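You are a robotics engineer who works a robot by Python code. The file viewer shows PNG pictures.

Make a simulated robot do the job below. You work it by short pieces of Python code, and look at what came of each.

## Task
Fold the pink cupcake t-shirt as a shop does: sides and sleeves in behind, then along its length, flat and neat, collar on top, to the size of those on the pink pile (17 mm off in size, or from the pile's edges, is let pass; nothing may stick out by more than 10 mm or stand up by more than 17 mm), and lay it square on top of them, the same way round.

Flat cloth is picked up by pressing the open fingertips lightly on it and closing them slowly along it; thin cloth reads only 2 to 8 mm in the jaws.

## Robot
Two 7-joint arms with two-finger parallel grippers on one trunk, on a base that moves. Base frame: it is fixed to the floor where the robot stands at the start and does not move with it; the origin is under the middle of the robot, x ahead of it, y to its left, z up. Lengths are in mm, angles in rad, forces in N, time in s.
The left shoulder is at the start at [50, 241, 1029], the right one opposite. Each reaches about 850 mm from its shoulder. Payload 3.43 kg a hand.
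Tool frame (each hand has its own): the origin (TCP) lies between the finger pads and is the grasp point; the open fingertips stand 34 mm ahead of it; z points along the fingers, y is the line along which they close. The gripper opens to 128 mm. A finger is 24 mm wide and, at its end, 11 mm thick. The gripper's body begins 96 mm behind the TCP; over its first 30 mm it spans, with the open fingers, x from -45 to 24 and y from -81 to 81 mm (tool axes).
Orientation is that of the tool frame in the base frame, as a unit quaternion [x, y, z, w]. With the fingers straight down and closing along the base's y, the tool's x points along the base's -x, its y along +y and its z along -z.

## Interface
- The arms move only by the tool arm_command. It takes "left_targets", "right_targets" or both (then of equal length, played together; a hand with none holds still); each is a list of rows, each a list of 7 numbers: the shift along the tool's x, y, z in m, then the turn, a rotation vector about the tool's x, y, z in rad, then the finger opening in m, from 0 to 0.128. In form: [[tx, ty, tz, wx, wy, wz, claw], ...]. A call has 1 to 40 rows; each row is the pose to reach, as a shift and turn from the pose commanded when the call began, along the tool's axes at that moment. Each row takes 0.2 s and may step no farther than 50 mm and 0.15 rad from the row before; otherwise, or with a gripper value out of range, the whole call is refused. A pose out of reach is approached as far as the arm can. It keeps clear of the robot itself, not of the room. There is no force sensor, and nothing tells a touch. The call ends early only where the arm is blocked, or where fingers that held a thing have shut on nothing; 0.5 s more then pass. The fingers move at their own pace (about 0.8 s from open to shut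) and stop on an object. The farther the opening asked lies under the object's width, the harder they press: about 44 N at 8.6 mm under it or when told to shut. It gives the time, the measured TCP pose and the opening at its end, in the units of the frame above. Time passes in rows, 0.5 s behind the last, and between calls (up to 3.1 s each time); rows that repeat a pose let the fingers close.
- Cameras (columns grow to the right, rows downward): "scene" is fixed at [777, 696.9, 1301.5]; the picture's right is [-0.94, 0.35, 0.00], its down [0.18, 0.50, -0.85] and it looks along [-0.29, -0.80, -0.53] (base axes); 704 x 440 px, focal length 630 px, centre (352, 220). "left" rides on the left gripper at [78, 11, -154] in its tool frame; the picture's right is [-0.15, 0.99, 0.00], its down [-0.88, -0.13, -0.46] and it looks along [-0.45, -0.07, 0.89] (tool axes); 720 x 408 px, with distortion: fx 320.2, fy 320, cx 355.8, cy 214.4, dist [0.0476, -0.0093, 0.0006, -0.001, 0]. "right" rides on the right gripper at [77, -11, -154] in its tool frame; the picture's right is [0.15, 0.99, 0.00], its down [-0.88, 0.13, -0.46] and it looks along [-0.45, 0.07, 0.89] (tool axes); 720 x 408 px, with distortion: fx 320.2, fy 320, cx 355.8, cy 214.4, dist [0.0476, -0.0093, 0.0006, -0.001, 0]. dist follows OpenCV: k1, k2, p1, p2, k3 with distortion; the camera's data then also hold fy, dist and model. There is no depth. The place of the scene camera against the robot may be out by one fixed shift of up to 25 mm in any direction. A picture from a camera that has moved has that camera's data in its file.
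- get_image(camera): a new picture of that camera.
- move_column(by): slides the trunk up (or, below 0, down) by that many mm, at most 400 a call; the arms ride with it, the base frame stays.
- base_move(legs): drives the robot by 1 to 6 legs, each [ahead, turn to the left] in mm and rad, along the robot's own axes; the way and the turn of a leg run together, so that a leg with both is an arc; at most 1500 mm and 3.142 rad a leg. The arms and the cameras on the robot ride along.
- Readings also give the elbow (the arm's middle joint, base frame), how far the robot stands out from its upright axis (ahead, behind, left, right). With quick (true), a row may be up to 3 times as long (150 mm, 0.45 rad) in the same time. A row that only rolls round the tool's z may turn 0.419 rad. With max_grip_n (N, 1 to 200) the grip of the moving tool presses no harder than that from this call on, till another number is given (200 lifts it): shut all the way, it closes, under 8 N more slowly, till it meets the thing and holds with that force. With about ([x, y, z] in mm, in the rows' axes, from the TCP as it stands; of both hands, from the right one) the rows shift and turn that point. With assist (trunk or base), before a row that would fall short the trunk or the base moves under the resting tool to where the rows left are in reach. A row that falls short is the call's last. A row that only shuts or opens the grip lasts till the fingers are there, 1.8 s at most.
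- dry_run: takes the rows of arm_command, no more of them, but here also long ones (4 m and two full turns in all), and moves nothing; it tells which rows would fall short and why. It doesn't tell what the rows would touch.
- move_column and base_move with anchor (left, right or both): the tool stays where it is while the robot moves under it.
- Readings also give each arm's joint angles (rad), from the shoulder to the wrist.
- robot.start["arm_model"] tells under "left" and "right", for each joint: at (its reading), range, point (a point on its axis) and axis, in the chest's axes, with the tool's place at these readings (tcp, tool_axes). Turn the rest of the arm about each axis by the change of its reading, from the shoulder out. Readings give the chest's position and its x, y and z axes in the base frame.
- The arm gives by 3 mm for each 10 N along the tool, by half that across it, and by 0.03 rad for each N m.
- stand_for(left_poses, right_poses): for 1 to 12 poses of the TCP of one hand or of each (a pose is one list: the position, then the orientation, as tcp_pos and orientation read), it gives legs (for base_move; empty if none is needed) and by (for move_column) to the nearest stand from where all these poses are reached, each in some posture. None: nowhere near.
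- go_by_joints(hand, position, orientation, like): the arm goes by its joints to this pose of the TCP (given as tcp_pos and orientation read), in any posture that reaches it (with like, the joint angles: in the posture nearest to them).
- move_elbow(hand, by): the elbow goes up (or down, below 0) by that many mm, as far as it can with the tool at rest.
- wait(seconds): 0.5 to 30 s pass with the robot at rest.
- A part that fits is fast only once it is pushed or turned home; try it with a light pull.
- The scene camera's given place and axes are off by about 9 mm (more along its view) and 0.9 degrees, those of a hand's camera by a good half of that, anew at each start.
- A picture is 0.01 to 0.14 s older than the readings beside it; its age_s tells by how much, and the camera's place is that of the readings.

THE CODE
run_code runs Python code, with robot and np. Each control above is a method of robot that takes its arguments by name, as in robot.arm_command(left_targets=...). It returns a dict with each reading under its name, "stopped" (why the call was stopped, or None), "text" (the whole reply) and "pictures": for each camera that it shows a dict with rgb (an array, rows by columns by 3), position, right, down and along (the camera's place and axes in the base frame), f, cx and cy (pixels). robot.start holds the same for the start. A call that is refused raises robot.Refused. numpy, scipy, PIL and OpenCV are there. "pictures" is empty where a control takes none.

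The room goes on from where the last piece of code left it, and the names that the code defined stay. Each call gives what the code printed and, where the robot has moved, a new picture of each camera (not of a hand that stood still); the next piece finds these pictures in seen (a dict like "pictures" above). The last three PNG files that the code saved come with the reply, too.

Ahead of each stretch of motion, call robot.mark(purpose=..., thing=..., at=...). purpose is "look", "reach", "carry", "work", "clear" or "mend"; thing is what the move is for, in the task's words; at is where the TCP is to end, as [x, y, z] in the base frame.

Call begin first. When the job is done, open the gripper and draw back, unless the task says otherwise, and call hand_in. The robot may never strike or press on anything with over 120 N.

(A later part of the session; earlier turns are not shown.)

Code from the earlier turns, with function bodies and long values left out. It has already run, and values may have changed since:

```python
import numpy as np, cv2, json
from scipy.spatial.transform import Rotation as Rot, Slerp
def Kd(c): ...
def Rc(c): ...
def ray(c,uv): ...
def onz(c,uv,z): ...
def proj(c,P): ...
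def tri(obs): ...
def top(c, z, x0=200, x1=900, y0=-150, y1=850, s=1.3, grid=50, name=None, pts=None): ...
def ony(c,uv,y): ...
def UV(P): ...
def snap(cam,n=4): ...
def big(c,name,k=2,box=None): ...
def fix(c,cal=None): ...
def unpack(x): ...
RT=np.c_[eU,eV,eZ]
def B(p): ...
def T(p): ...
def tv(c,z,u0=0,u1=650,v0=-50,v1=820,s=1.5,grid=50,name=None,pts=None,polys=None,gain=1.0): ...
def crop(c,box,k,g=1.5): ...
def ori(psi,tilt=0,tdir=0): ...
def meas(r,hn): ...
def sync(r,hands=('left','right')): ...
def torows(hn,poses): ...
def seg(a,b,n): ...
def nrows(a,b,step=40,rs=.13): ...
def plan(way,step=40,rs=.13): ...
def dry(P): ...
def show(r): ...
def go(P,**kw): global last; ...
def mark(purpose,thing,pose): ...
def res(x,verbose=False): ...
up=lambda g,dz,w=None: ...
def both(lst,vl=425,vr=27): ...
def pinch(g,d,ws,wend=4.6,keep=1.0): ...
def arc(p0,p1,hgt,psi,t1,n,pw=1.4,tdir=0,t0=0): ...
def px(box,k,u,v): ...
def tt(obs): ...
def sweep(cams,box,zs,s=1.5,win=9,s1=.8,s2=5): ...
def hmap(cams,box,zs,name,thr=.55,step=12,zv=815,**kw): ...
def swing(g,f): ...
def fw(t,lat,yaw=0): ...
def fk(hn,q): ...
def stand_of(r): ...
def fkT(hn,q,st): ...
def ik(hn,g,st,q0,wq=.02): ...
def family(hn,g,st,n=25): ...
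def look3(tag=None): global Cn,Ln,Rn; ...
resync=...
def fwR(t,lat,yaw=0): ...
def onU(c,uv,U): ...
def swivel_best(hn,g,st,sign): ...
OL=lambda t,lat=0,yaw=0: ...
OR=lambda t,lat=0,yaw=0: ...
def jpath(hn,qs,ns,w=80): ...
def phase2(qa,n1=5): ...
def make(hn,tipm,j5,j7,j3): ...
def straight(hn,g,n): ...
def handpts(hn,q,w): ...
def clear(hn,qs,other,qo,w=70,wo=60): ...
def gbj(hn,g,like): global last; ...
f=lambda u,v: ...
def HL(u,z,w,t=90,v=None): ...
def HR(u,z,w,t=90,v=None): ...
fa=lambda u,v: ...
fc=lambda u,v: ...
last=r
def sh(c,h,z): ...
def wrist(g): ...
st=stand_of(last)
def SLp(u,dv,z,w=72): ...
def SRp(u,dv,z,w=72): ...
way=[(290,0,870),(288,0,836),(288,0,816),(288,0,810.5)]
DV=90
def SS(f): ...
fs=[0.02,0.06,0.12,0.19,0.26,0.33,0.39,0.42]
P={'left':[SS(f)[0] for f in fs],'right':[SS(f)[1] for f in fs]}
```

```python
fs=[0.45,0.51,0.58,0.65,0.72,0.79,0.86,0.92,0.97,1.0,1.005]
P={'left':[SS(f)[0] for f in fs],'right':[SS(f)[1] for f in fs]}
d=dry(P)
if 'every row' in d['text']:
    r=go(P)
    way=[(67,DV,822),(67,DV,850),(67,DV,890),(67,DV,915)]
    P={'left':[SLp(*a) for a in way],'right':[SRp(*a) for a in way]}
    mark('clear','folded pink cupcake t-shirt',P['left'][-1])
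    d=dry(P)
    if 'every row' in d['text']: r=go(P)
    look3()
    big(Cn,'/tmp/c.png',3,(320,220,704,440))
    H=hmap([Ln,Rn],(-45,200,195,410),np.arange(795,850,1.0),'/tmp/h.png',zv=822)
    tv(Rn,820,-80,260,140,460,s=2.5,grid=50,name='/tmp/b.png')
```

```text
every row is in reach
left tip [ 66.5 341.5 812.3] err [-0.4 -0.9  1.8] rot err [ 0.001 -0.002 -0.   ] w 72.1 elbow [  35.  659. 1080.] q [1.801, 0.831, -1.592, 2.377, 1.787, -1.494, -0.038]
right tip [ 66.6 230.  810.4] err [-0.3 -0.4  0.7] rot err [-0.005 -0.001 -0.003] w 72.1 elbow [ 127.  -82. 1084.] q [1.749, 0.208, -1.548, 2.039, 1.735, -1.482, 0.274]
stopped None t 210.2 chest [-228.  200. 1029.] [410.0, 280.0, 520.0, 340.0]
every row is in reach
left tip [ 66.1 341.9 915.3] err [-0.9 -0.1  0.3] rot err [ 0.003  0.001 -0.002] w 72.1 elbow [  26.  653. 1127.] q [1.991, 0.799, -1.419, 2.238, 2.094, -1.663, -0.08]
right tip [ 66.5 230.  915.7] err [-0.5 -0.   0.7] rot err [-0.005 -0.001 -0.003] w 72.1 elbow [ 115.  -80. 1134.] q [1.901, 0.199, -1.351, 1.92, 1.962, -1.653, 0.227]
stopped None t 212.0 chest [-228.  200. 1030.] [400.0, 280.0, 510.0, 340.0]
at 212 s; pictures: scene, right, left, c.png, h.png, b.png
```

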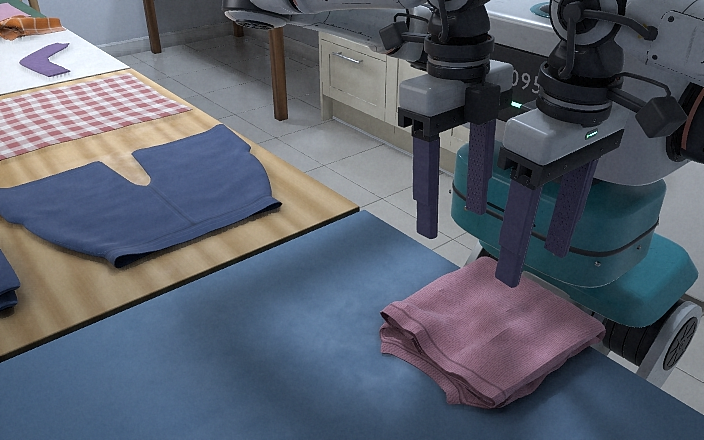

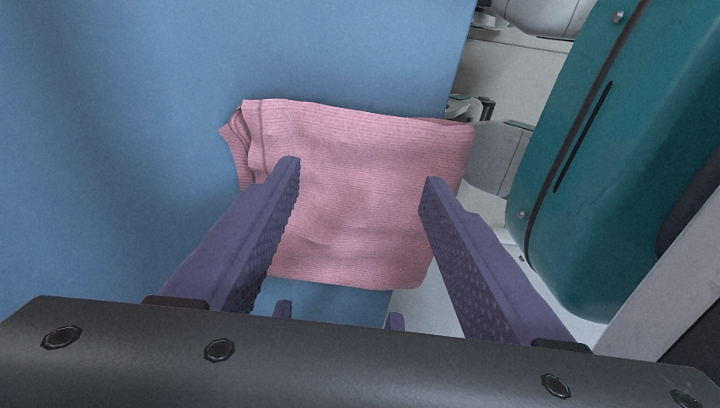

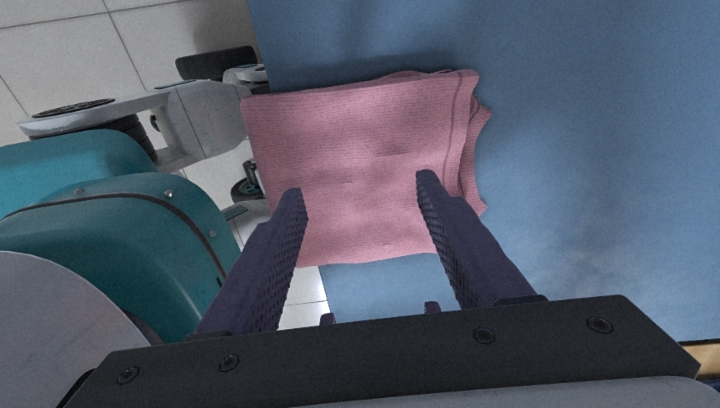

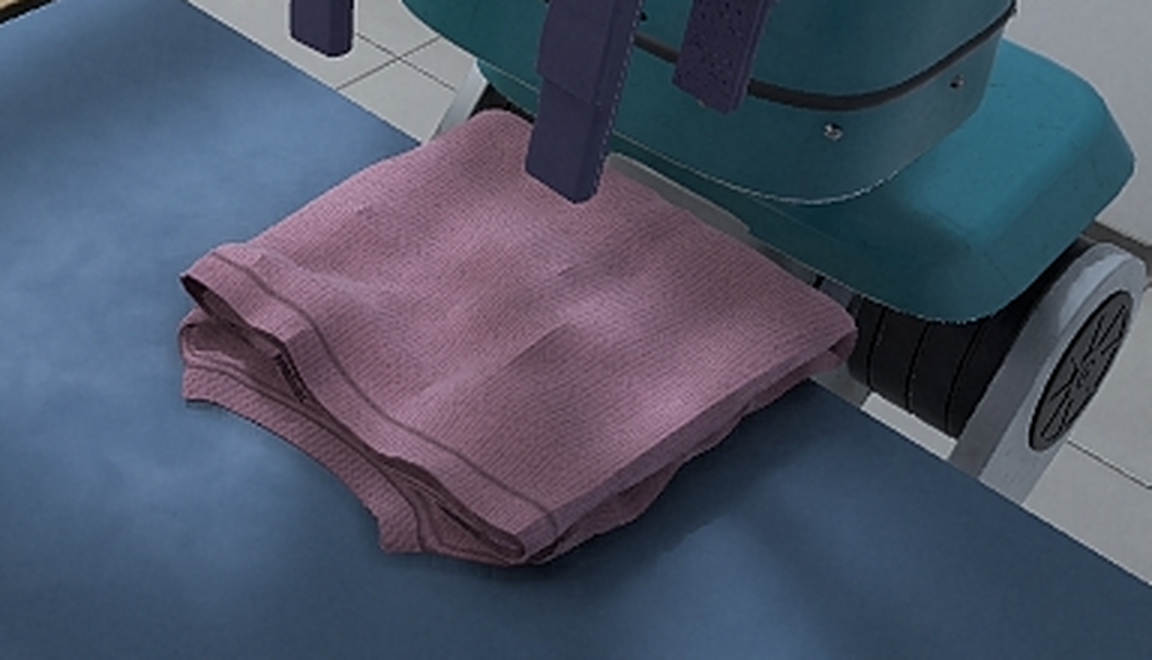

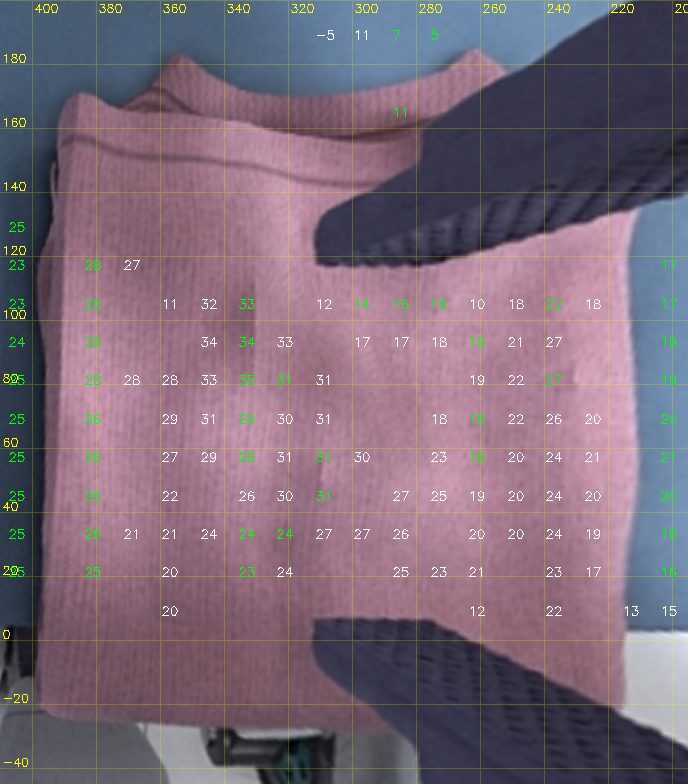

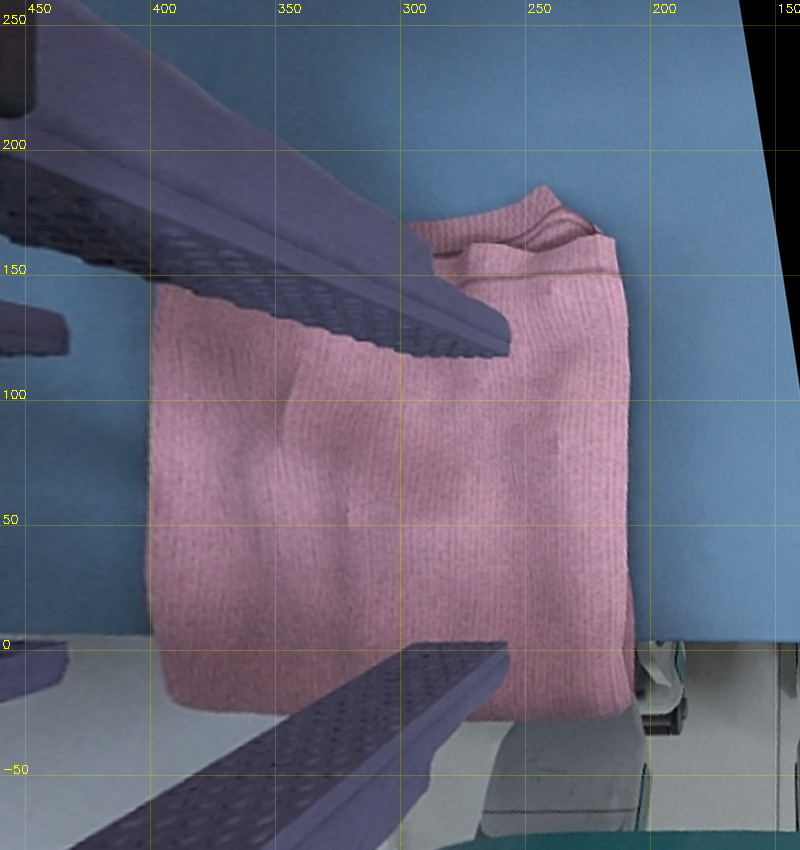

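```python
LAT=18
def PL(u,vc,z,t,w=0,h=65): return ((u,vc+h,z),OL(t,LAT),w)
def PR(u,vc,z,t,w=0,h=65): return ((u,vc-h,z),OR(t,LAT),w)
print(np.round(OL(90,LAT).as_matrix(),2))
S0=stand_of(last)
def sim(seq,verbose=True):
    out={}
    for hn,F in (('left',PL),('right',PR)):
        q=np.array(last[hn+'_joint angles']);g0=seq[0][1][hn];s0=seq[0][0]
        for s1,a in seq[1:]:
            g1=F(*a)
            for f,g in zip(np.arange(1,7)/6,seg(g0,g1,6)):
                s=(s0[0]+(s1[0]-s0[0])*f,s0[1]+(s1[1]-s0[1])*f);q,e1,e2=ik(hn,g,s,q)
            pts=fkT(hn,q,s1)[2]
            print(hn,np.round(s1[0]),a,np.round(q,2),round(e1,1),round(e2,3),'elb',np.round(pts[3]),'d',round(np.linalg.norm(pts[5]-pts[1])))
            g0,s0=g1,s1
S1=(np.array([-572,136,1029.]),20.6);S2=(np.array([-238,310,1029.]),27);S2h=(np.array([-238,310,1129.]),27);S1h=(np.array([-572,136,1129.]),20.6)
g0={}
for hn in ('left','right'):
    p,R,_=fkT(hn,np.array(last[hn+'_joint angles']),S1);g0[hn]=(p,Rot.from_matrix(R),72);print(hn,p.round())
seq=[(S1,g0),(S1,(-150,290,880,45)),(S1,(-55,290,812,88)),(S1,(-8,304,812,88)),(S1,(60,304,900,62)),(S1,(130,304,985,42)),(S1,(165,304,1050,35)),
     (S2,(200,500,1050,30)),(S2,(215,642,1050,25)),(S2,(250,642,1035,25)),(S2,(345,642,970,28)),(S2,(425,642,885,38)),(S2,(452,642,858,42))]
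sim(seq)
```

```text
[[-0.31  0.    0.95]
 [ 0.95 -0.    0.31]
 [ 0.    1.   -0.  ]]
left [-344.  369.  914.]
right [-306.  265.  914.]
left [-572.  136. 1029.] (-150, 290, 880, 45) [ 1.97  0.34 -1.79  2.25  1.05 -1.6   0.13] 0.0 0.0 elb [-382.  557. 1142.] d 300
left [-572.  136. 1029.] (-55, 290, 812, 88) [ 1.58  0.08 -2.33  1.93 -0.05 -1.81  0.73] 0.0 0.0 elb [-323.  498. 1019.] d 379
left [-572.  136. 1029.] (-8, 304, 812, 88) [ 1.6   0.08 -2.32  1.79 -0.04 -1.65  0.73] 0.0 0.0 elb [-324.  500. 1024.] d 414
left [-572.  136. 1029.] (60, 304, 900, 62) [ 1.92  0.13 -2.02  1.6   0.73 -1.18  0.09] 0.0 0.0 elb [-343.  504. 1128.] d 453
left [-572.  136. 1029.] (130, 304, 985, 42) [ 1.92 -0.21 -1.77  0.61  1.35 -1.22 -0.92] 0.0 0.0 elb [-316.  399. 1128.] d 594
left [-572.  136. 1029.] (165, 304, 1050, 35) [ 1.95 -0.39 -1.56  0.16  1.31 -1.22 -1.27] 24.4 0.154 elb [-319.  343. 1131.] d 611
left [-238.  310. 1029.] (200, 500, 1050, 30) [ 2.14  0.25 -1.44  1.61  1.54 -1.75 -0.62] 0.0 0.0 elb [-102.  715. 1196.] d 452
left [-238.  310. 1029.] (215, 642, 1050, 25) [ 2.09  0.45 -1.49  1.43  1.5  -1.72 -1.03] 0.0 0.0 elb [-134.  766. 1172.] d 488
left [-238.  310. 1029.] (250, 642, 1035, 25) [ 2.05  0.37 -1.52  1.3   1.46 -1.66 -1.07] 0.0 0.0 elb [-111.  750. 1165.] d 510
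left [-238.  310. 1029.] (345, 642, 970, 28) [ 1.9   0.16 -1.58  0.97  1.35 -1.45 -1.16] 0.0 0.0 elb [ -56.  708. 1128.] d 559
left [-238.  310. 1029.] (425, 642, 885, 38) [ 1.71  0.05 -1.65  0.8   1.19 -1.11 -1.08] 0.0 0.0 elb [ -27.  684. 1071.] d 578
left [-238.  310. 1029.] (452, 642, 858, 42) [ 1.64 -0.01 -1.67  0.68  1.14 -0.97 -1.06] 0.0 0.0 elb [ -17.  668. 1049.] d 588
right [-572.  136. 1029.] (-150, 290, 880, 45) [ 1.91  0.45 -1.7   2.46  1.01 -1.65  0.68] 0.0 0.0 elb [-145.  -86. 1123.] d 242
right [-572.  136. 1029.] (-55, 290, 812, 88) [ 1.46  0.3  -2.29  2.15 -0.25 -2.    0.62] 0.1 0.0 elb [-135.  -40.  983.] d 325
right [-572.  136. 1029.] (-8, 304, 812, 88) [ 1.5   0.33 -2.27  2.03 -0.22 -1.83  0.64] 0.0 0.0 elb [-132.  -50.  996.] d 355
right [-572.  136. 1029.] (60, 304, 900, 62) [ 1.86  0.61 -1.93  2.03  0.55 -1.27  0.32] 0.0 0.0 elb [-144. -134. 1098.] d 356
right [-572.  136. 1029.] (130, 304, 985, 42) [ 1.98  0.56 -1.72  1.46  1.32 -1.15 -0.34] 0.0 0.0 elb [-153. -121. 1136.] d 482
right [-572.  136. 1029.] (165, 304, 1050, 35) [ 2.02  0.37 -1.62  0.95  1.56 -1.29 -0.71] 0.0 0.0 elb [-157.  -66. 1156.] d 561
right [-238.  310. 1029.] (200, 500, 1050, 30) [ 2.31  0.58 -1.53  1.97  1.74 -1.58  0.23] 0.0 0.0 elb [ 162.   71. 1212.] d 371
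right [-238.  310. 1029.] (215, 642, 1050, 25) [ 2.21  0.16 -1.57  1.4   1.71 -1.52  0.1 ] 0.0 0.0 elb [ 150.  204. 1214.] d 492
right [-238.  310. 1029.] (250, 642, 1035, 25) [ 2.16  0.18 -1.6   1.36  1.68 -1.48  0.03] 0.0 0.0 elb [ 161.  201. 1201.] d 499
right [-238.  310. 1029.] (345, 642, 970, 28) [ 2.02  0.23 -1.71  1.27  1.54 -1.32 -0.11] 0.0 0.0 elb [ 187.  198. 1158.] d 514
right [-238.  310. 1029.] (425, 642, 885, 38) [ 1.87  0.25 -1.86  1.26  1.26 -1.08 -0.06] 0.0 0.0 elb [ 204.  201. 1113.] d 517
right [-238.  310. 1029.] (452, 642, 858, 42) [ 1.81  0.23 -1.91  1.22  1.15 -1.   -0.02] 0.0 0.0 elb [ 206.  206. 1095.] d 524
at 212 s; pictures: none, as the robot has not moved
```

```python
LAT=20
def arc(s,L,th):
    a=np.radians(s[1]);t=np.radians(th);ch=L if abs(t)<1e-6 else 2*L/t*np.sin(t/2)
    return (s[0]+ch*np.array([np.cos(a+t/2),np.sin(a+t/2),0]),s[1]+th)
S1=arc(S0,-372,22);S2=arc(S1,392,6);print(S1,S2)
g0={}
for hn in ('left','right'):
    p,R,_=fkT(hn,np.array(last[hn+'_joint angles']),S1);g0[hn]=(p,Rot.from_matrix(R),72);print(hn,p.round())
seq=[(S1,g0),(S1,(-150,280,880,45)),(S1,(-55,288,812,86)),(S1,(-10,304,812,86)),(S1,(0,304,900,58)),(S1,(0,304,985,38)),(S1,(-10,304,1062,28)),
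     (S2,(290,520,1062,28)),(S2,(240,642,1050,8)),(S2,(255,642,1032,9)),(S2,(345,642,970,24)),(S2,(425,642,885,38)),(S2,(452,642,858,44))]
sim(seq)
```

```text
(array([-590.25496471,  125.79263773, 1030.3       ]), np.float64(22.596674836980903)) (array([-236.88829924,  295.07236144, 1030.3       ]), np.float64(28.596674836980903))
left [-371.  367.  915.]
right [-329.  264.  916.]
left [-590.  126. 1030.] (-150, 280, 880, 45) [ 1.97  0.26 -1.81  2.13  1.05 -1.58  0.09] 0.0 0.0 elb [-400.  532. 1145.] d 329
left [-590.  126. 1030.] (-55, 288, 812, 86) [ 1.6   0.04 -2.29  1.85  0.01 -1.72  0.7 ] 0.0 0.0 elb [-349.  485. 1026.] d 400
left [-590.  126. 1030.] (-10, 304, 812, 86) [ 1.61  0.04 -2.29  1.7   0.02 -1.56  0.69] 0.0 0.0 elb [-349.  486. 1028.] d 434
left [-590.  126. 1030.] (0, 304, 900, 58) [ 1.96  0.15 -1.99  1.71  0.81 -1.26  0.06] 0.0 0.0 elb [-380.  505. 1140.] d 431
left [-590.  126. 1030.] (0, 304, 985, 38) [ 2.07  0.06 -1.78  1.28  1.38 -1.39 -0.61] 0.0 0.0 elb [-384.  473. 1177.] d 513
left [-590.  126. 1030.] (-10, 304, 1062, 28) [ 2.15 -0.11 -1.68  0.82  1.56 -1.61 -1.  ] 0.0 0.0 elb [-379.  418. 1197.] d 576
left [-237.  295. 1030.] (290, 520, 1062, 28) [ 2.18  0.02 -1.65  1.07  1.58 -1.59 -0.96] 0.0 0.0 elb [ -78.  642. 1207.] d 545
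left [-237.  295. 1030.] (240, 642, 1050, 8) [ 2.13  0.05 -1.71  0.71  1.64 -1.83 -1.46] 0.0 0.0 elb [ -73.  653. 1191.] d 586
left [-237.  295. 1030.] (255, 642, 1032, 9) [ 2.09  0.03 -1.72  0.69  1.63 -1.78 -1.45] 0.0 0.0 elb [ -66.  652. 1182.] d 587
left [-237.  295. 1030.] (345, 642, 970, 24) [ 1.95  0.03 -1.74  0.75  1.51 -1.42 -1.28] 0.0 0.0 elb [ -50.  660. 1143.] d 582
left [-237.  295. 1030.] (425, 642, 885, 38) [ 1.76 -0.01 -1.82  0.71  1.33 -1.03 -1.09] 0.0 0.0 elb [ -29.  656. 1084.] d 586
left [-237.  295. 1030.] (452, 642, 858, 44) [ 1.69 -0.05 -1.86  0.66  1.25 -0.88 -1.  ] 0.0 0.0 elb [ -22.  649. 1060.] d 590
right [-590.  126. 1030.] (-150, 280, 880, 45) [ 1.87  0.57 -1.7   2.48  0.94 -1.62  0.61] 0.0 0.0 elb [-153. -116. 1108.] d 236
right [-590.  126. 1030.] (-55, 288, 812, 86) [ 1.61  0.27 -2.41  2.16 -0.1  -1.93  0.8 ] 0.0 0.0 elb [-145.  -26. 1028.] d 323
right [-590.  126. 1030.] (-10, 304, 812, 86) [ 1.65  0.3  -2.4   2.03 -0.09 -1.76  0.81] 0.0 0.0 elb [-144.  -34. 1039.] d 355
right [-590.  126. 1030.] (0, 304, 900, 58) [ 2.05  0.59 -2.07  2.15  0.67 -1.25  0.48] 0.0 0.0 elb [-167. -129. 1144.] d 326
right [-590.  126. 1030.] (0, 304, 985, 38) [ 2.2   0.64 -1.85  1.84  1.43 -1.18 -0.03] 0.0 0.0 elb [-189. -152. 1180.] d 402
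right [-590.  126. 1030.] (-10, 304, 1062, 28) [ 2.26  0.56 -1.72  1.53  1.76 -1.37 -0.28] 0.0 0.0 elb [-199. -134. 1202.] d 468
right [-237.  295. 1030.] (290, 520, 1062, 28) [ 2.34  0.57 -1.73  1.67  1.76 -1.41 -0.05] 0.0 0.0 elb [ 169.   70. 1216.] d 438
right [-237.  295. 1030.] (240, 642, 1050, 8) [ 2.18  0.16 -1.65  1.08  2.   -1.5  -0.13] 0.0 0.0 elb [ 161.  203. 1205.] d 543
right [-237.  295. 1030.] (255, 642, 1032, 9) [ 2.15  0.18 -1.67  1.11  1.97 -1.46 -0.14] 0.0 0.0 elb [ 168.  200. 1197.] d 540
right [-237.  295. 1030.] (345, 642, 970, 24) [ 2.07  0.23 -1.82  1.22  1.71 -1.23 -0.15] 0.0 0.0 elb [ 185.  191. 1173.] d 523
right [-237.  295. 1030.] (425, 642, 885, 38) [ 1.95  0.24 -2.01  1.27  1.35 -0.97 -0.01] 0.0 0.0 elb [ 202.  196. 1134.] d 515
right [-237.  295. 1030.] (452, 642, 858, 44) [ 1.89  0.22 -2.08  1.26  1.18 -0.89  0.09] 0.0 0.0 elb [ 205.  203. 1118.] d 517
at 212 s; pictures: none, as the robot has not moved
```

```python
mark('reach','fold of the pink cupcake t-shirt',PL(-10,304,812,86))
r=robot.base_move(legs=[[-372,float(np.radians(22))]]);last=r
resync();show(r);st=stand_of(r);print(st)
P=plan({'left':[PL(-200,278,890,40,70),PL(-105,274,840,72,70),PL(-58,287,812,85,70)],'right':[PR(-200,262,890,40,70),PR(-105,274,840,72,70),PR(-58,287,812,85,70)]},step=35,rs=.11)
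print(len(P['left']))
for hn in P:
    q=np.array(last[hn+'_joint angles'])
    for g in P[hn]:
        q,e1,e2=ik(hn,g,st,q);pts=fkT(hn,q,st)[2];print(hn,np.round(g[0]),np.round(q,2),round(e1,1),round(e2,3),round(np.linalg.norm(pts[5]-pts[1])))
d=dry(P)
```

```text
left tip [-376.1  368.   915. ] err [0. 0. 0.] rot err [0. 0. 0.] w 72.1 elbow [-535.  638. 1127.] q [1.99, 0.799, -1.419, 2.236, 2.093, -1.663, -0.08]
right tip [-332.5  265.2  914.9] err [0. 0. 0.] rot err [0. 0. 0.] w 72.1 elbow [-1.670e+02 -1.000e+00  1.133e+03] q [1.897, 0.201, -1.351, 1.92, 1.958, -1.651, 0.22]
stopped None t 214.5 chest [-592.  122. 1030.] [400.0, 280.0, 510.0, 340.0]
(array([-592.17544114,  122.4985588 , 1030.3       ]), np.float64(23.61163399967256))
17
left [-354.  365.  912.] [ 2.    0.73 -1.44  2.24  2.   -1.65 -0.07] 0.0 0.0 302
left [-332.  362.  909.] [ 2.01  0.67 -1.46  2.24  1.9  -1.64 -0.05] 0.0 0.0 301
left [-310.  359.  906.] [ 2.02  0.6  -1.49  2.25  1.79 -1.63 -0.03] 0.0 0.0 300
left [-288.  355.  902.] [ 2.03  0.54 -1.53  2.25  1.69 -1.62 -0.01] 0.0 0.0 300
left [-266.  352.  899.] [ 2.03  0.48 -1.57  2.25  1.57 -1.62  0.01] 0.0 0.0 300
left [-244.  349.  896.] [ 2.03  0.41 -1.62  2.24  1.45 -1.62  0.04] 0.0 0.0 301
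left [-222.  346.  893.] [ 2.03  0.35 -1.67  2.24  1.33 -1.62  0.06] 0.0 0.0 303
left [-200.  343.  890.] [ 2.03  0.29 -1.74  2.22  1.21 -1.62  0.08] 0.0 0.0 307
left [-184.  342.  882.] [ 2.    0.26 -1.79  2.24  1.07 -1.62  0.16] 0.0 0.0 302
left [-168.  342.  873.] [ 1.96  0.24 -1.86  2.24  0.92 -1.62  0.25] 0.0 0.0 301
left [-152.  341.  865.] [ 1.92  0.21 -1.93  2.23  0.77 -1.63  0.33] 0.0 0.0 304
left [-137.  340.  857.] [ 1.88  0.17 -2.    2.21  0.62 -1.65  0.41] 0.0 0.0 311
left [-121.  340.  848.] [ 1.83  0.13 -2.08  2.16  0.48 -1.67  0.48] 0.0 0.0 322
left [-105.  339.  840.] [ 1.78  0.09 -2.14  2.1   0.35 -1.69  0.55] 0.0 0.0 338
left [-89. 343. 831.] [ 1.74  0.07 -2.21  2.03  0.24 -1.7   0.61] 0.0 0.0 356
left [-74. 348. 821.] [ 1.69  0.04 -2.26  1.95  0.15 -1.7   0.67] 0.0 0.0 376
left [-58. 352. 812.] [ 1.63  0.01 -2.31  1.85  0.06 -1.7   0.72] 0.0 0.0 399
right [-316.  257.  912.] [ 1.92  0.26 -1.36  2.01  1.89 -1.63  0.28] 0.0 0.0 360
right [-299.  248.  909.] [ 1.93  0.31 -1.37  2.1   1.82 -1.61  0.33] 0.0 0.0 337
right [-283.  240.  906.] [ 1.94  0.37 -1.39  2.19  1.73 -1.6   0.39] 0.0 0.0 315
right [-266.  231.  902.] [ 1.95  0.41 -1.41  2.28  1.64 -1.6   0.46] 0.0 0.0 292
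right [-250.  223.  899.] [ 1.96  0.46 -1.44  2.36  1.54 -1.6   0.52] 0.0 0.0 270
right [-233.  214.  896.] [ 1.96  0.49 -1.48  2.44  1.43 -1.61  0.59] 0.0 0.0 248
right [-217.  206.  893.] [ 1.95  0.52 -1.53  2.5   1.31 -1.63  0.66] 0.6 0.004 230
right [-200.  197.  890.] [ 1.95  0.52 -1.58  2.5   1.23 -1.67  0.7 ] 7.6 0.049 230
right [-184.  199.  882.] [ 1.93  0.47 -1.67  2.5   1.09 -1.7   0.73] 9.6 0.059 230
right [-168.  201.  873.] [ 1.91  0.43 -1.78  2.5   0.93 -1.75  0.77] 10.5 0.061 230
right [-152.  203.  865.] [ 1.87  0.39 -1.89  2.5   0.75 -1.81  0.8 ] 9.7 0.052 230
right [-137.  205.  857.] [ 1.83  0.37 -2.02  2.5   0.55 -1.85  0.82] 6.4 0.03 230
right [-121.  207.  848.] [ 1.82  0.36 -2.16  2.5   0.37 -1.86  0.85] 0.0 0.0 230
right [-105.  209.  840.] [ 1.79  0.32 -2.27  2.44  0.24 -1.9   0.87] 0.0 0.0 248
right [-89. 213. 831.] [ 1.76  0.28 -2.35  2.36  0.15 -1.91  0.88] 0.0 0.0 269
right [-74. 218. 821.] [ 1.72  0.25 -2.42  2.28  0.07 -1.93  0.9 ] 0.0 0.0 292
right [-58. 222. 812.] [ 1.68  0.21 -2.48  2.18  0.   -1.94  0.91] 0.0 0.0 318
right hand would fall short: row 8, 9, 10, 11, 12, 13, 14, 15, 16 (row 8: joint 4 at its end (1 is at the shoulder); short by 16.0 mm and 0.087 rad; another posture of the arm reaches the last pose; with assist the robot looks for a place from which the rows are in reach)
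at 214 s; pictures: scene, right, left
```

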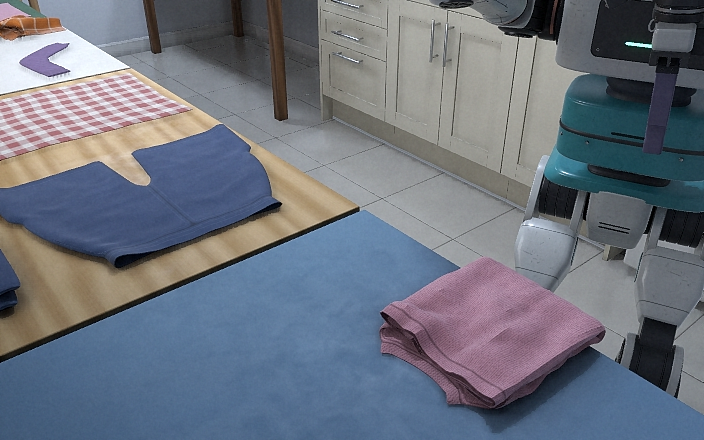

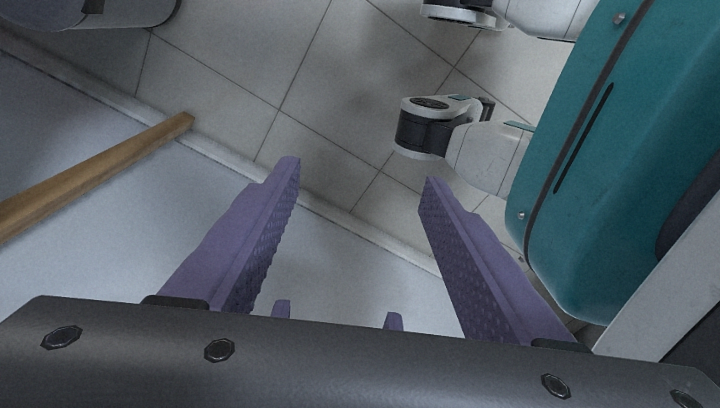

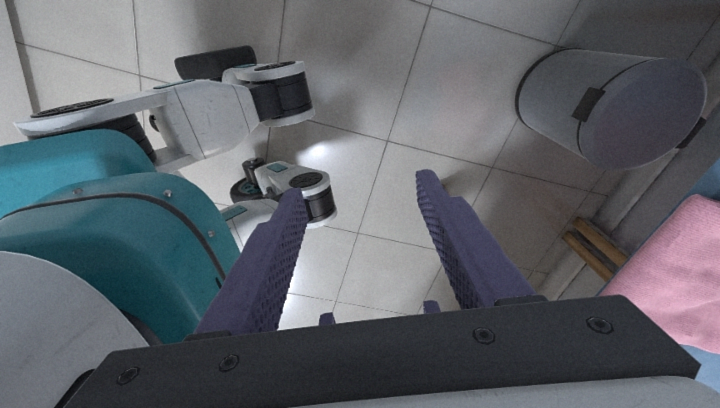

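```python
look3()
def Z(c,uv,z):
    c=fix(c);v=(ray(c,uv)@RT).reshape(-1,3);p=T(c['position']);return np.round(p+v*((z-p[2])/v[:,2])[:,None])
print('cam',T(Ln['position']),T(Rn['position']))
print('bin base L',Z(Ln,(516,100),0),Z(Ln,(530,66),0),Z(Ln,(555,48),0),Z(Ln,(525,125),0))
print('bin base R',Z(Rn,(181,0),0),Z(Rn,(172,20),0),Z(Rn,(150,29),0))
print('pedal/plate',tt([(Ln,(588,104)),(Rn,(93,6))]))
for z in (300,350,400,450): print(z,'lid',Z(Ln,(580,135),z),Z(Ln,(660,58),z),Z(Ln,(706,90),z),Z(Ln,(615,167),z))
print('left knee',tt([(Ln,(312,90)),(Rn,(395,128))]))
print('leg foot',Z(Rn,(188,120),0))
big(Ln,'/tmp/a.png',2,(0,0,720,408));big(Rn,'/tmp/b.png',2,(0,0,720,408))
P=plan({'left':[PL(-190,298,885,25,70),PL(-85,290,840,62,70),PL(-55,288,815,82,70)],'right':[PR(-190,298,885,25,70),PR(-85,290,840,62,70),PR(-55,288,815,82,70)]},step=35,rs=.11)
print(len(P['left']))
for hn in ['right']:
    q=np.array(last[hn+'_joint angles'])
    for g in P[hn]:
        q,e1,e2=ik(hn,g,st,q);pts=fkT(hn,q,st)[2];print(hn,np.round(g[0]),np.round(q,2),round(e1,1),round(e2,3),round(np.linalg.norm(pts[5]-pts[1])))
d=dry(P)
```

```text
cam [-399.82301568  455.38380091 1097.8       ] [-286.36831532  186.80665936 1097.4       ]
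bin base L [[176. 373.   0.]] [[167. 474.   0.]] [[213. 536.   0.]] [[247. 307.   0.]]
bin base R [[158. 425.   0.]] [[167. 486.   0.]] [[215. 542.   0.]]
pedal/plate (array([122.8, 432.9, 391.6]), [[1.4, 0.0], [1.8, 0.3]])
300 lid [[215. 358. 300.]] [[279. 550. 300.]] [[429. 517. 300.]] [[355. 304. 300.]]
350 lid [[176. 365. 350.]] [[236. 545. 350.]] [[377. 514. 350.]] [[308. 313. 350.]]
400 lid [[137. 371. 400.]] [[194. 539. 400.]] [[325. 510. 400.]] [[260. 323. 400.]]
450 lid [[ 99. 377. 450.]] [[151. 533. 450.]] [[273. 507. 450.]] [[212. 333. 450.]]
left knee (array([-451.8,  323.3,  406.7]), [[-0.4, 0.1], [-0.5, -0.1]])
leg foot [[ 50. 744.   0.]]
17
right [-312.  261.  911.] [ 1.9   0.27 -1.36  1.99  1.89 -1.63  0.26] 0.0 0.0 366
right [-292.  256.  906.] [ 1.9   0.33 -1.38  2.05  1.82 -1.6   0.29] 0.0 0.0 350
right [-271.  251.  902.] [ 1.9   0.39 -1.4   2.11  1.74 -1.58  0.33] 0.0 0.0 335
right [-251.  247.  898.] [ 1.89  0.45 -1.42  2.17  1.66 -1.56  0.37] 0.0 0.0 320
right [-231.  242.  894.] [ 1.88  0.5  -1.44  2.23  1.56 -1.54  0.42] 0.0 0.0 305
right [-210.  238.  889.] [ 1.87  0.55 -1.47  2.28  1.46 -1.52  0.46] 0.0 0.0 292
right [-190.  233.  885.] [ 1.85  0.6  -1.5   2.32  1.35 -1.5   0.51] 0.0 0.0 280
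right [-172.  232.  878.] [ 1.85  0.6  -1.56  2.36  1.21 -1.52  0.53] 0.0 0.0 270
right [-155.  230.  870.] [ 1.83  0.58 -1.64  2.39  1.05 -1.55  0.56] 0.0 0.0 261
right [-138.  229.  862.] [ 1.81  0.57 -1.72  2.41  0.89 -1.58  0.58] 0.0 0.0 256
right [-120.  228.  855.] [ 1.79  0.55 -1.82  2.42  0.72 -1.62  0.6 ] 0.0 0.0 254
right [-102.  226.  848.] [ 1.76  0.53 -1.92  2.41  0.54 -1.65  0.62] 0.0 0.0 256
right [-85. 225. 840.] [ 1.73  0.51 -2.02  2.38  0.37 -1.68  0.64] 0.0 0.0 263
right [-78. 224. 834.] [ 1.7   0.48 -2.1   2.36  0.24 -1.73  0.66] 0.0 0.0 270
right [-70. 224. 828.] [ 1.67  0.44 -2.18  2.32  0.11 -1.78  0.69] 0.0 0.0 281
right [-62. 224. 821.] [ 1.63  0.4  -2.25  2.27  0.01 -1.83  0.71] 0.0 0.0 294
right [-55. 223. 815.] [ 1.6   0.37 -2.32  2.21 -0.09 -1.87  0.73] 0.0 0.0 311
every row is in reach
at 214 s; pictures: scene, a.png, b.png
```

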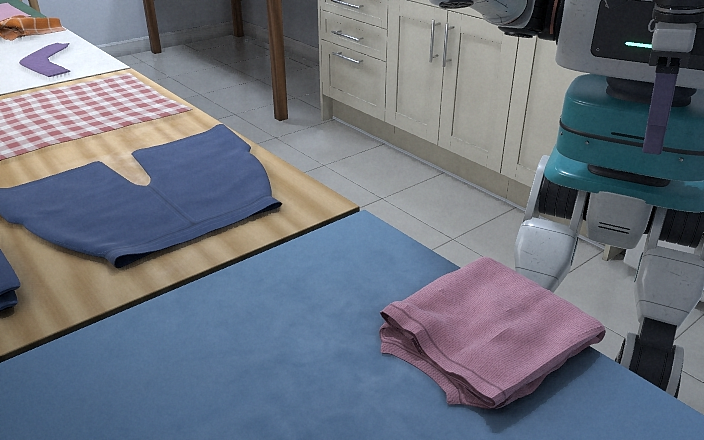

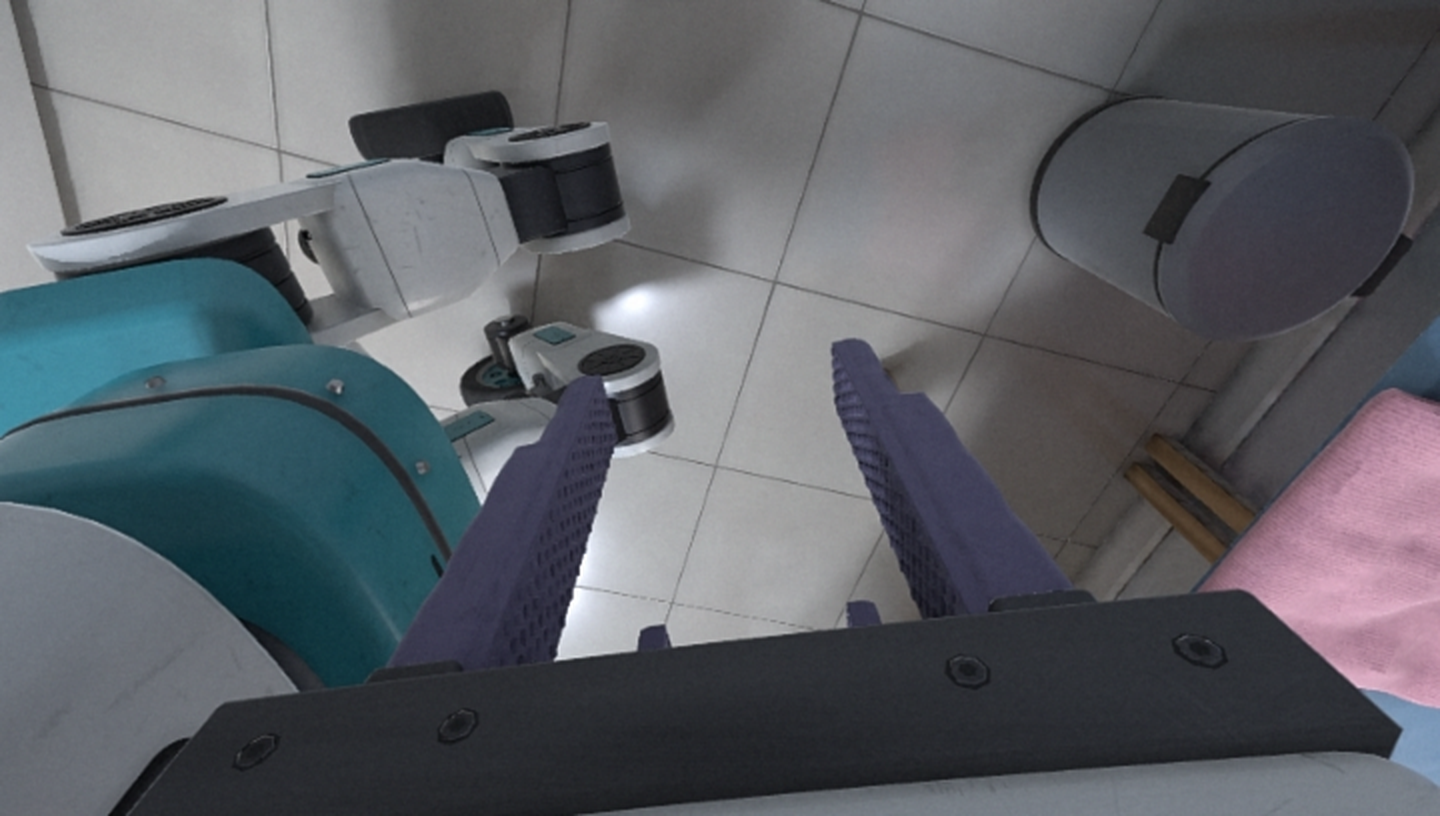

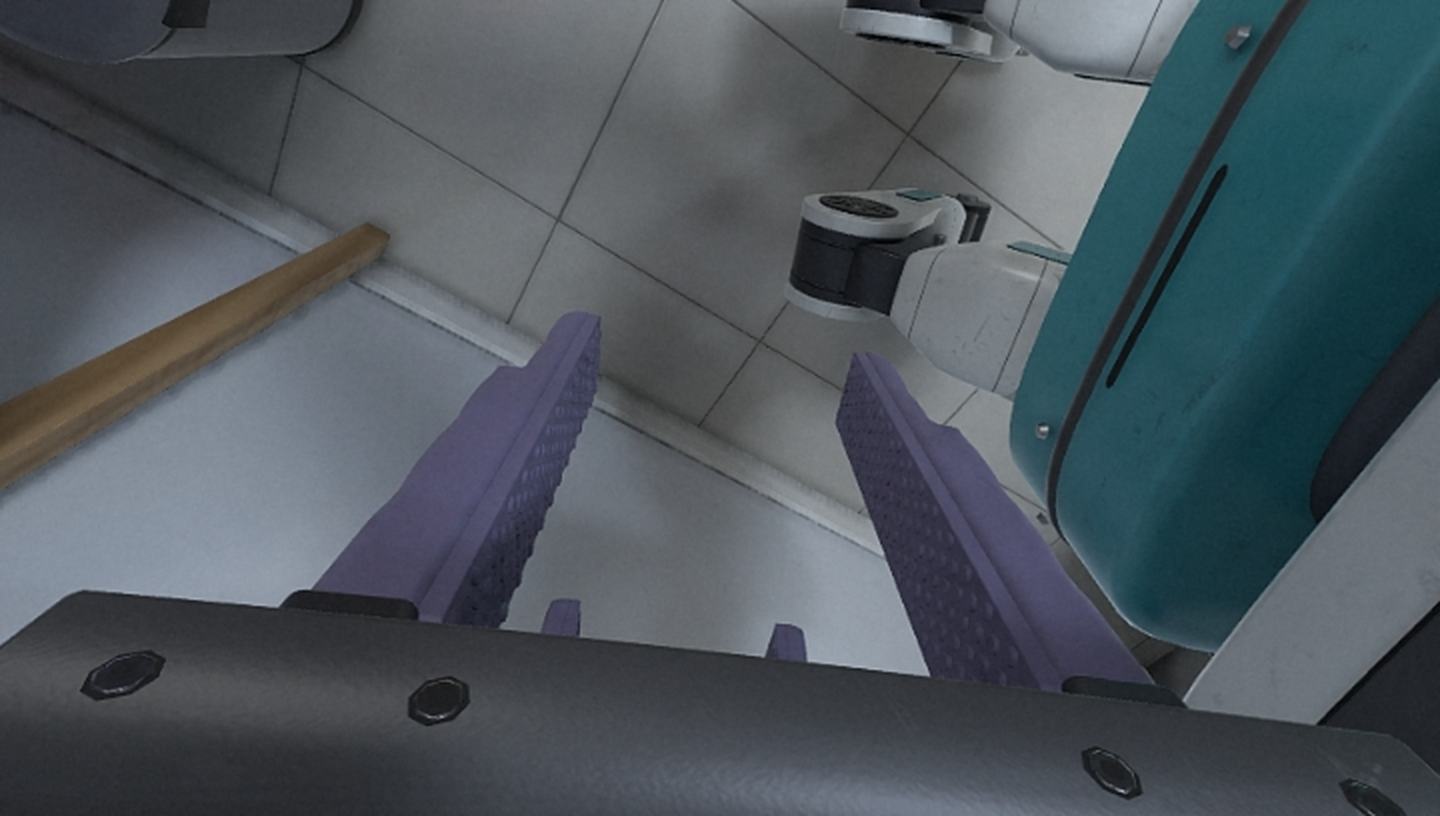

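```python
mark('reach','fold of the pink cupcake t-shirt',PL(-10,304,812,86))
r=go(P)
look3()
big(Ln,'/tmp/a.png',4,(270,90,470,330));big(Rn,'/tmp/b.png',4,(270,90,470,330));big(Cn,'/tmp/c.png',3,(360,160,704,440))
```

```text
left tip [-55.8 352.9 815.9] err [-0.8 -0.1  0.9] rot err [ 0.003 -0.003  0.003] w 72.1 elbow [-363.  497. 1026.] q [1.595, 0.086, -2.21, 1.866, 0.038, -1.662, 0.585]
right tip [-54.7 223.4 815. ] err [ 0.3  0.4 -0. ] rot err [-0.003 -0.002 -0.   ] w 72.1 elbow [-141.  -58. 1015.] q [1.564, 0.396, -2.279, 2.203, -0.124, -1.862, 0.679]
stopped None t 218.9 chest [-593.  122. 1030.] [590.0, 280.0, 320.0, 420.0]
at 219 s; pictures: scene, right, left, a.png, b.png, c.png
```

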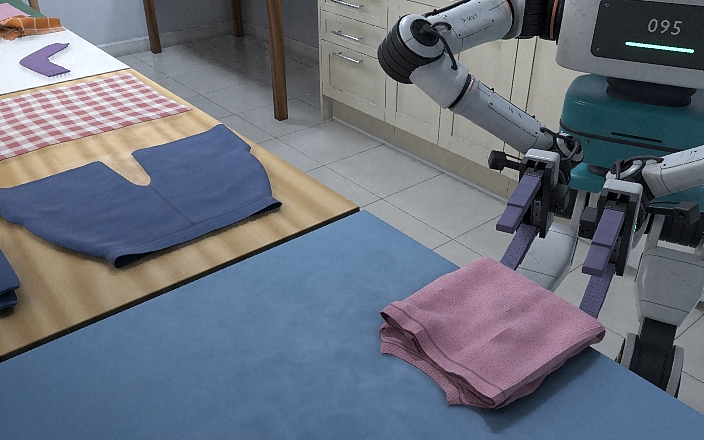

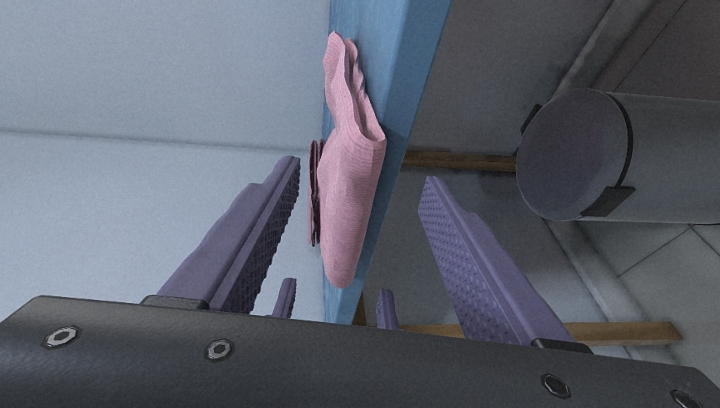

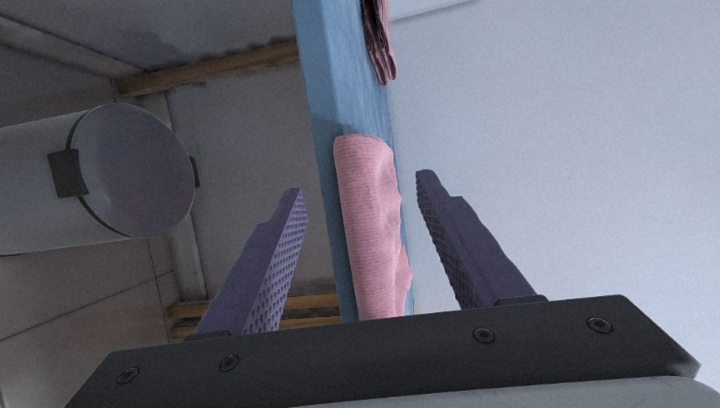

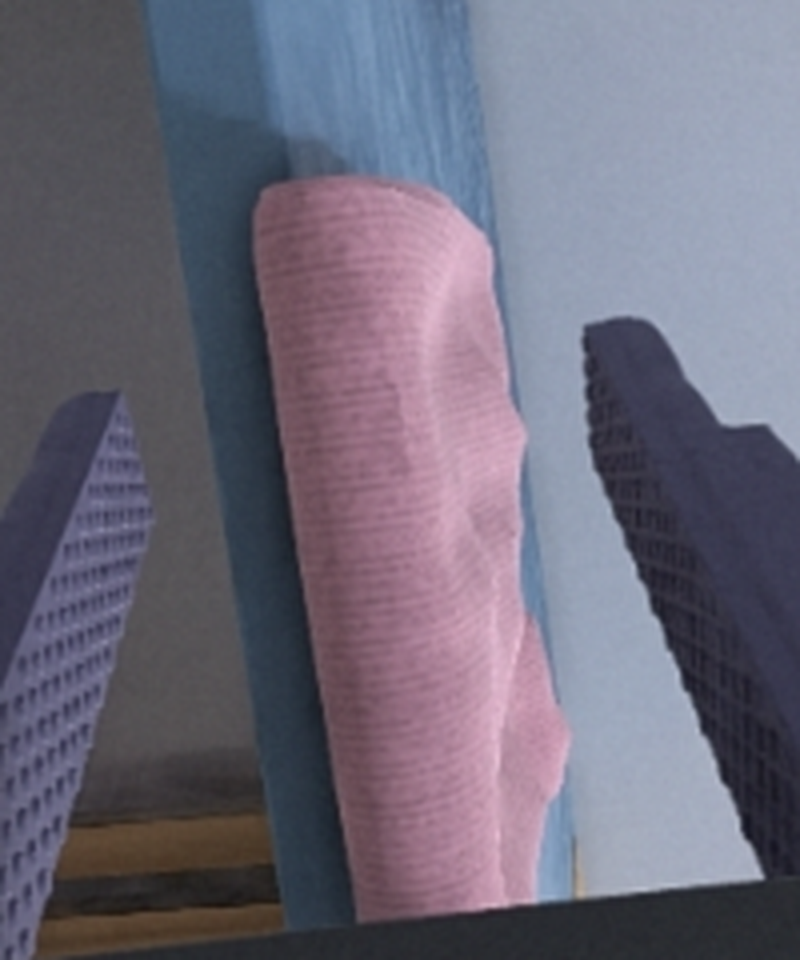

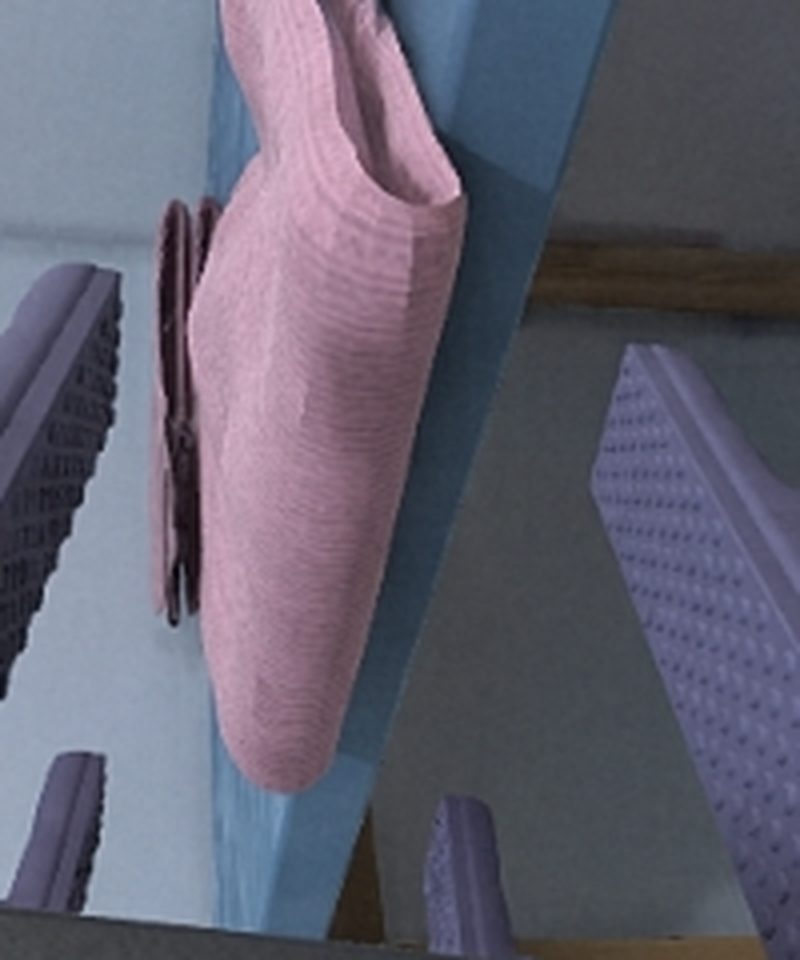

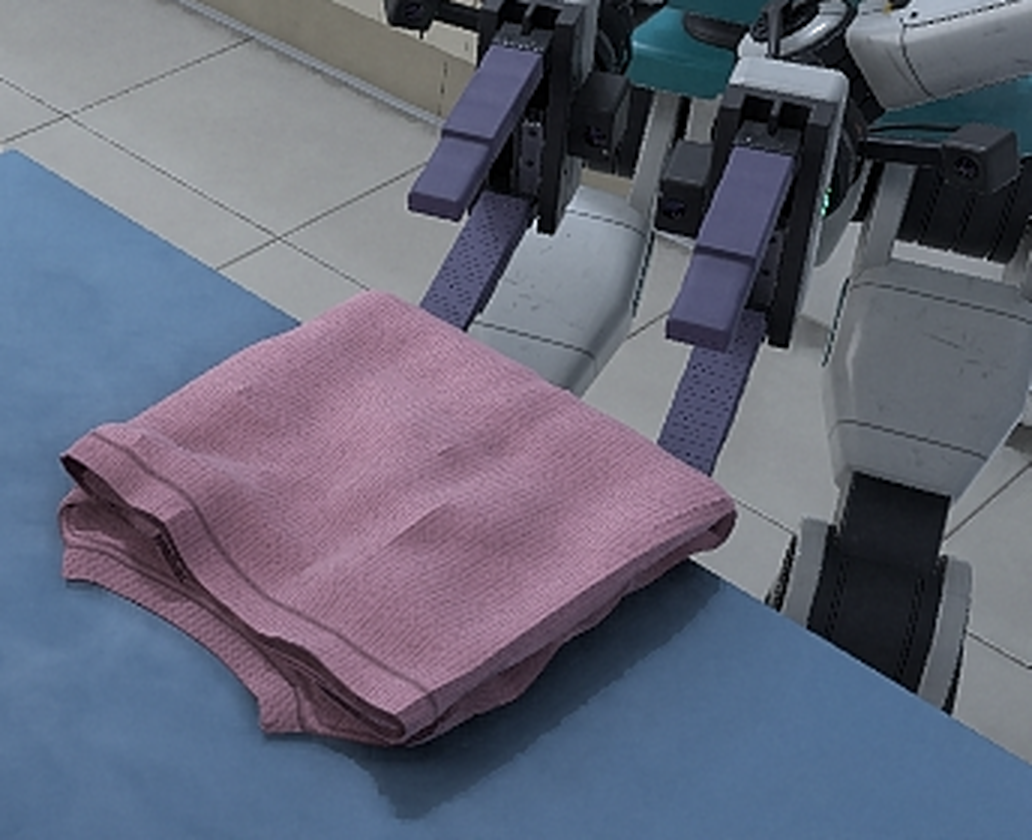

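```python
f=lambda u,v:(270+u/4,90+v/4)
for U in (-30,-24,-18):
    print(U,'L corner',onU(Ln,f(300,180),U).round(),'L bottom',onU(Ln,f(290,480),U).round(),'R corner',onU(Rn,f(440,207),U).round(),'R bottom',onU(Rn,f(440,330),U).round(),'far end',onU(Rn,f(285,794),U).round())
print(tt([(Ln,f(330,178)),(Rn,f(270,794))]))
VC=307
way=[(-36,297,812,86,66),(-20,303,812,88,66),(-9.5,VC,812,88,66)]
P=plan({'left':[PL(*a) for a in way],'right':[PR(*a) for a in way]},step=14,rs=.1)
d=dry(P)
if 'every row' in d['text']:
    r=go(P)
    look3()
    big(Ln,'/tmp/a.png',4,(270,90,470,330));big(Rn,'/tmp/b.png',4,(270,90,470,330));big(Cn,'/tmp/c.png',3,(360,160,704,440))
```

```text
-30 L corner [[-30. 396. 808.]] L bottom [[-30. 343. 798.]] R corner [[-30. 208. 804.]] R bottom [[-30. 232. 799.]] far end [[-30. 387. 810.]]
-24 L corner [[-24. 397. 807.]] L bottom [[-24. 343. 797.]] R corner [[-24. 212. 803.]] R bottom [[-24. 237. 798.]] far end [[-24. 398. 808.]]
-18 L corner [[-18. 398. 806.]] L bottom [[-18. 342. 795.]] R corner [[-18. 216. 801.]] R bottom [[-18. 242. 796.]] far end [[-18. 408. 807.]]
(array([-24.7, 396.2, 812.5]), [[-0.3, 0.0], [-0.2, -0.0]])
every row is in reach
left tip [ -9.7 371.7 813.5] err [-0.2 -0.3  1.5] rot err [-0.    -0.001  0.   ] w 66.1 elbow [-366.  499. 1001.] q [1.513, 0.093, -2.204, 1.658, -0.112, -1.548, 0.616]
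right tip [-10.  241.7 812.2] err [-0.5 -0.3  0.2] rot err [ 0.001 -0.002 -0.003] w 66.1 elbow [-144.  -73.  983.] q [1.445, 0.442, -2.192, 2.005, -0.297, -1.742, 0.569]
stopped None t 220.4 chest [-593.  122. 1030.] [640.0, 280.0, 320.0, 430.0]
at 220 s; pictures: scene, right, left, a.png, b.png, c.png
```

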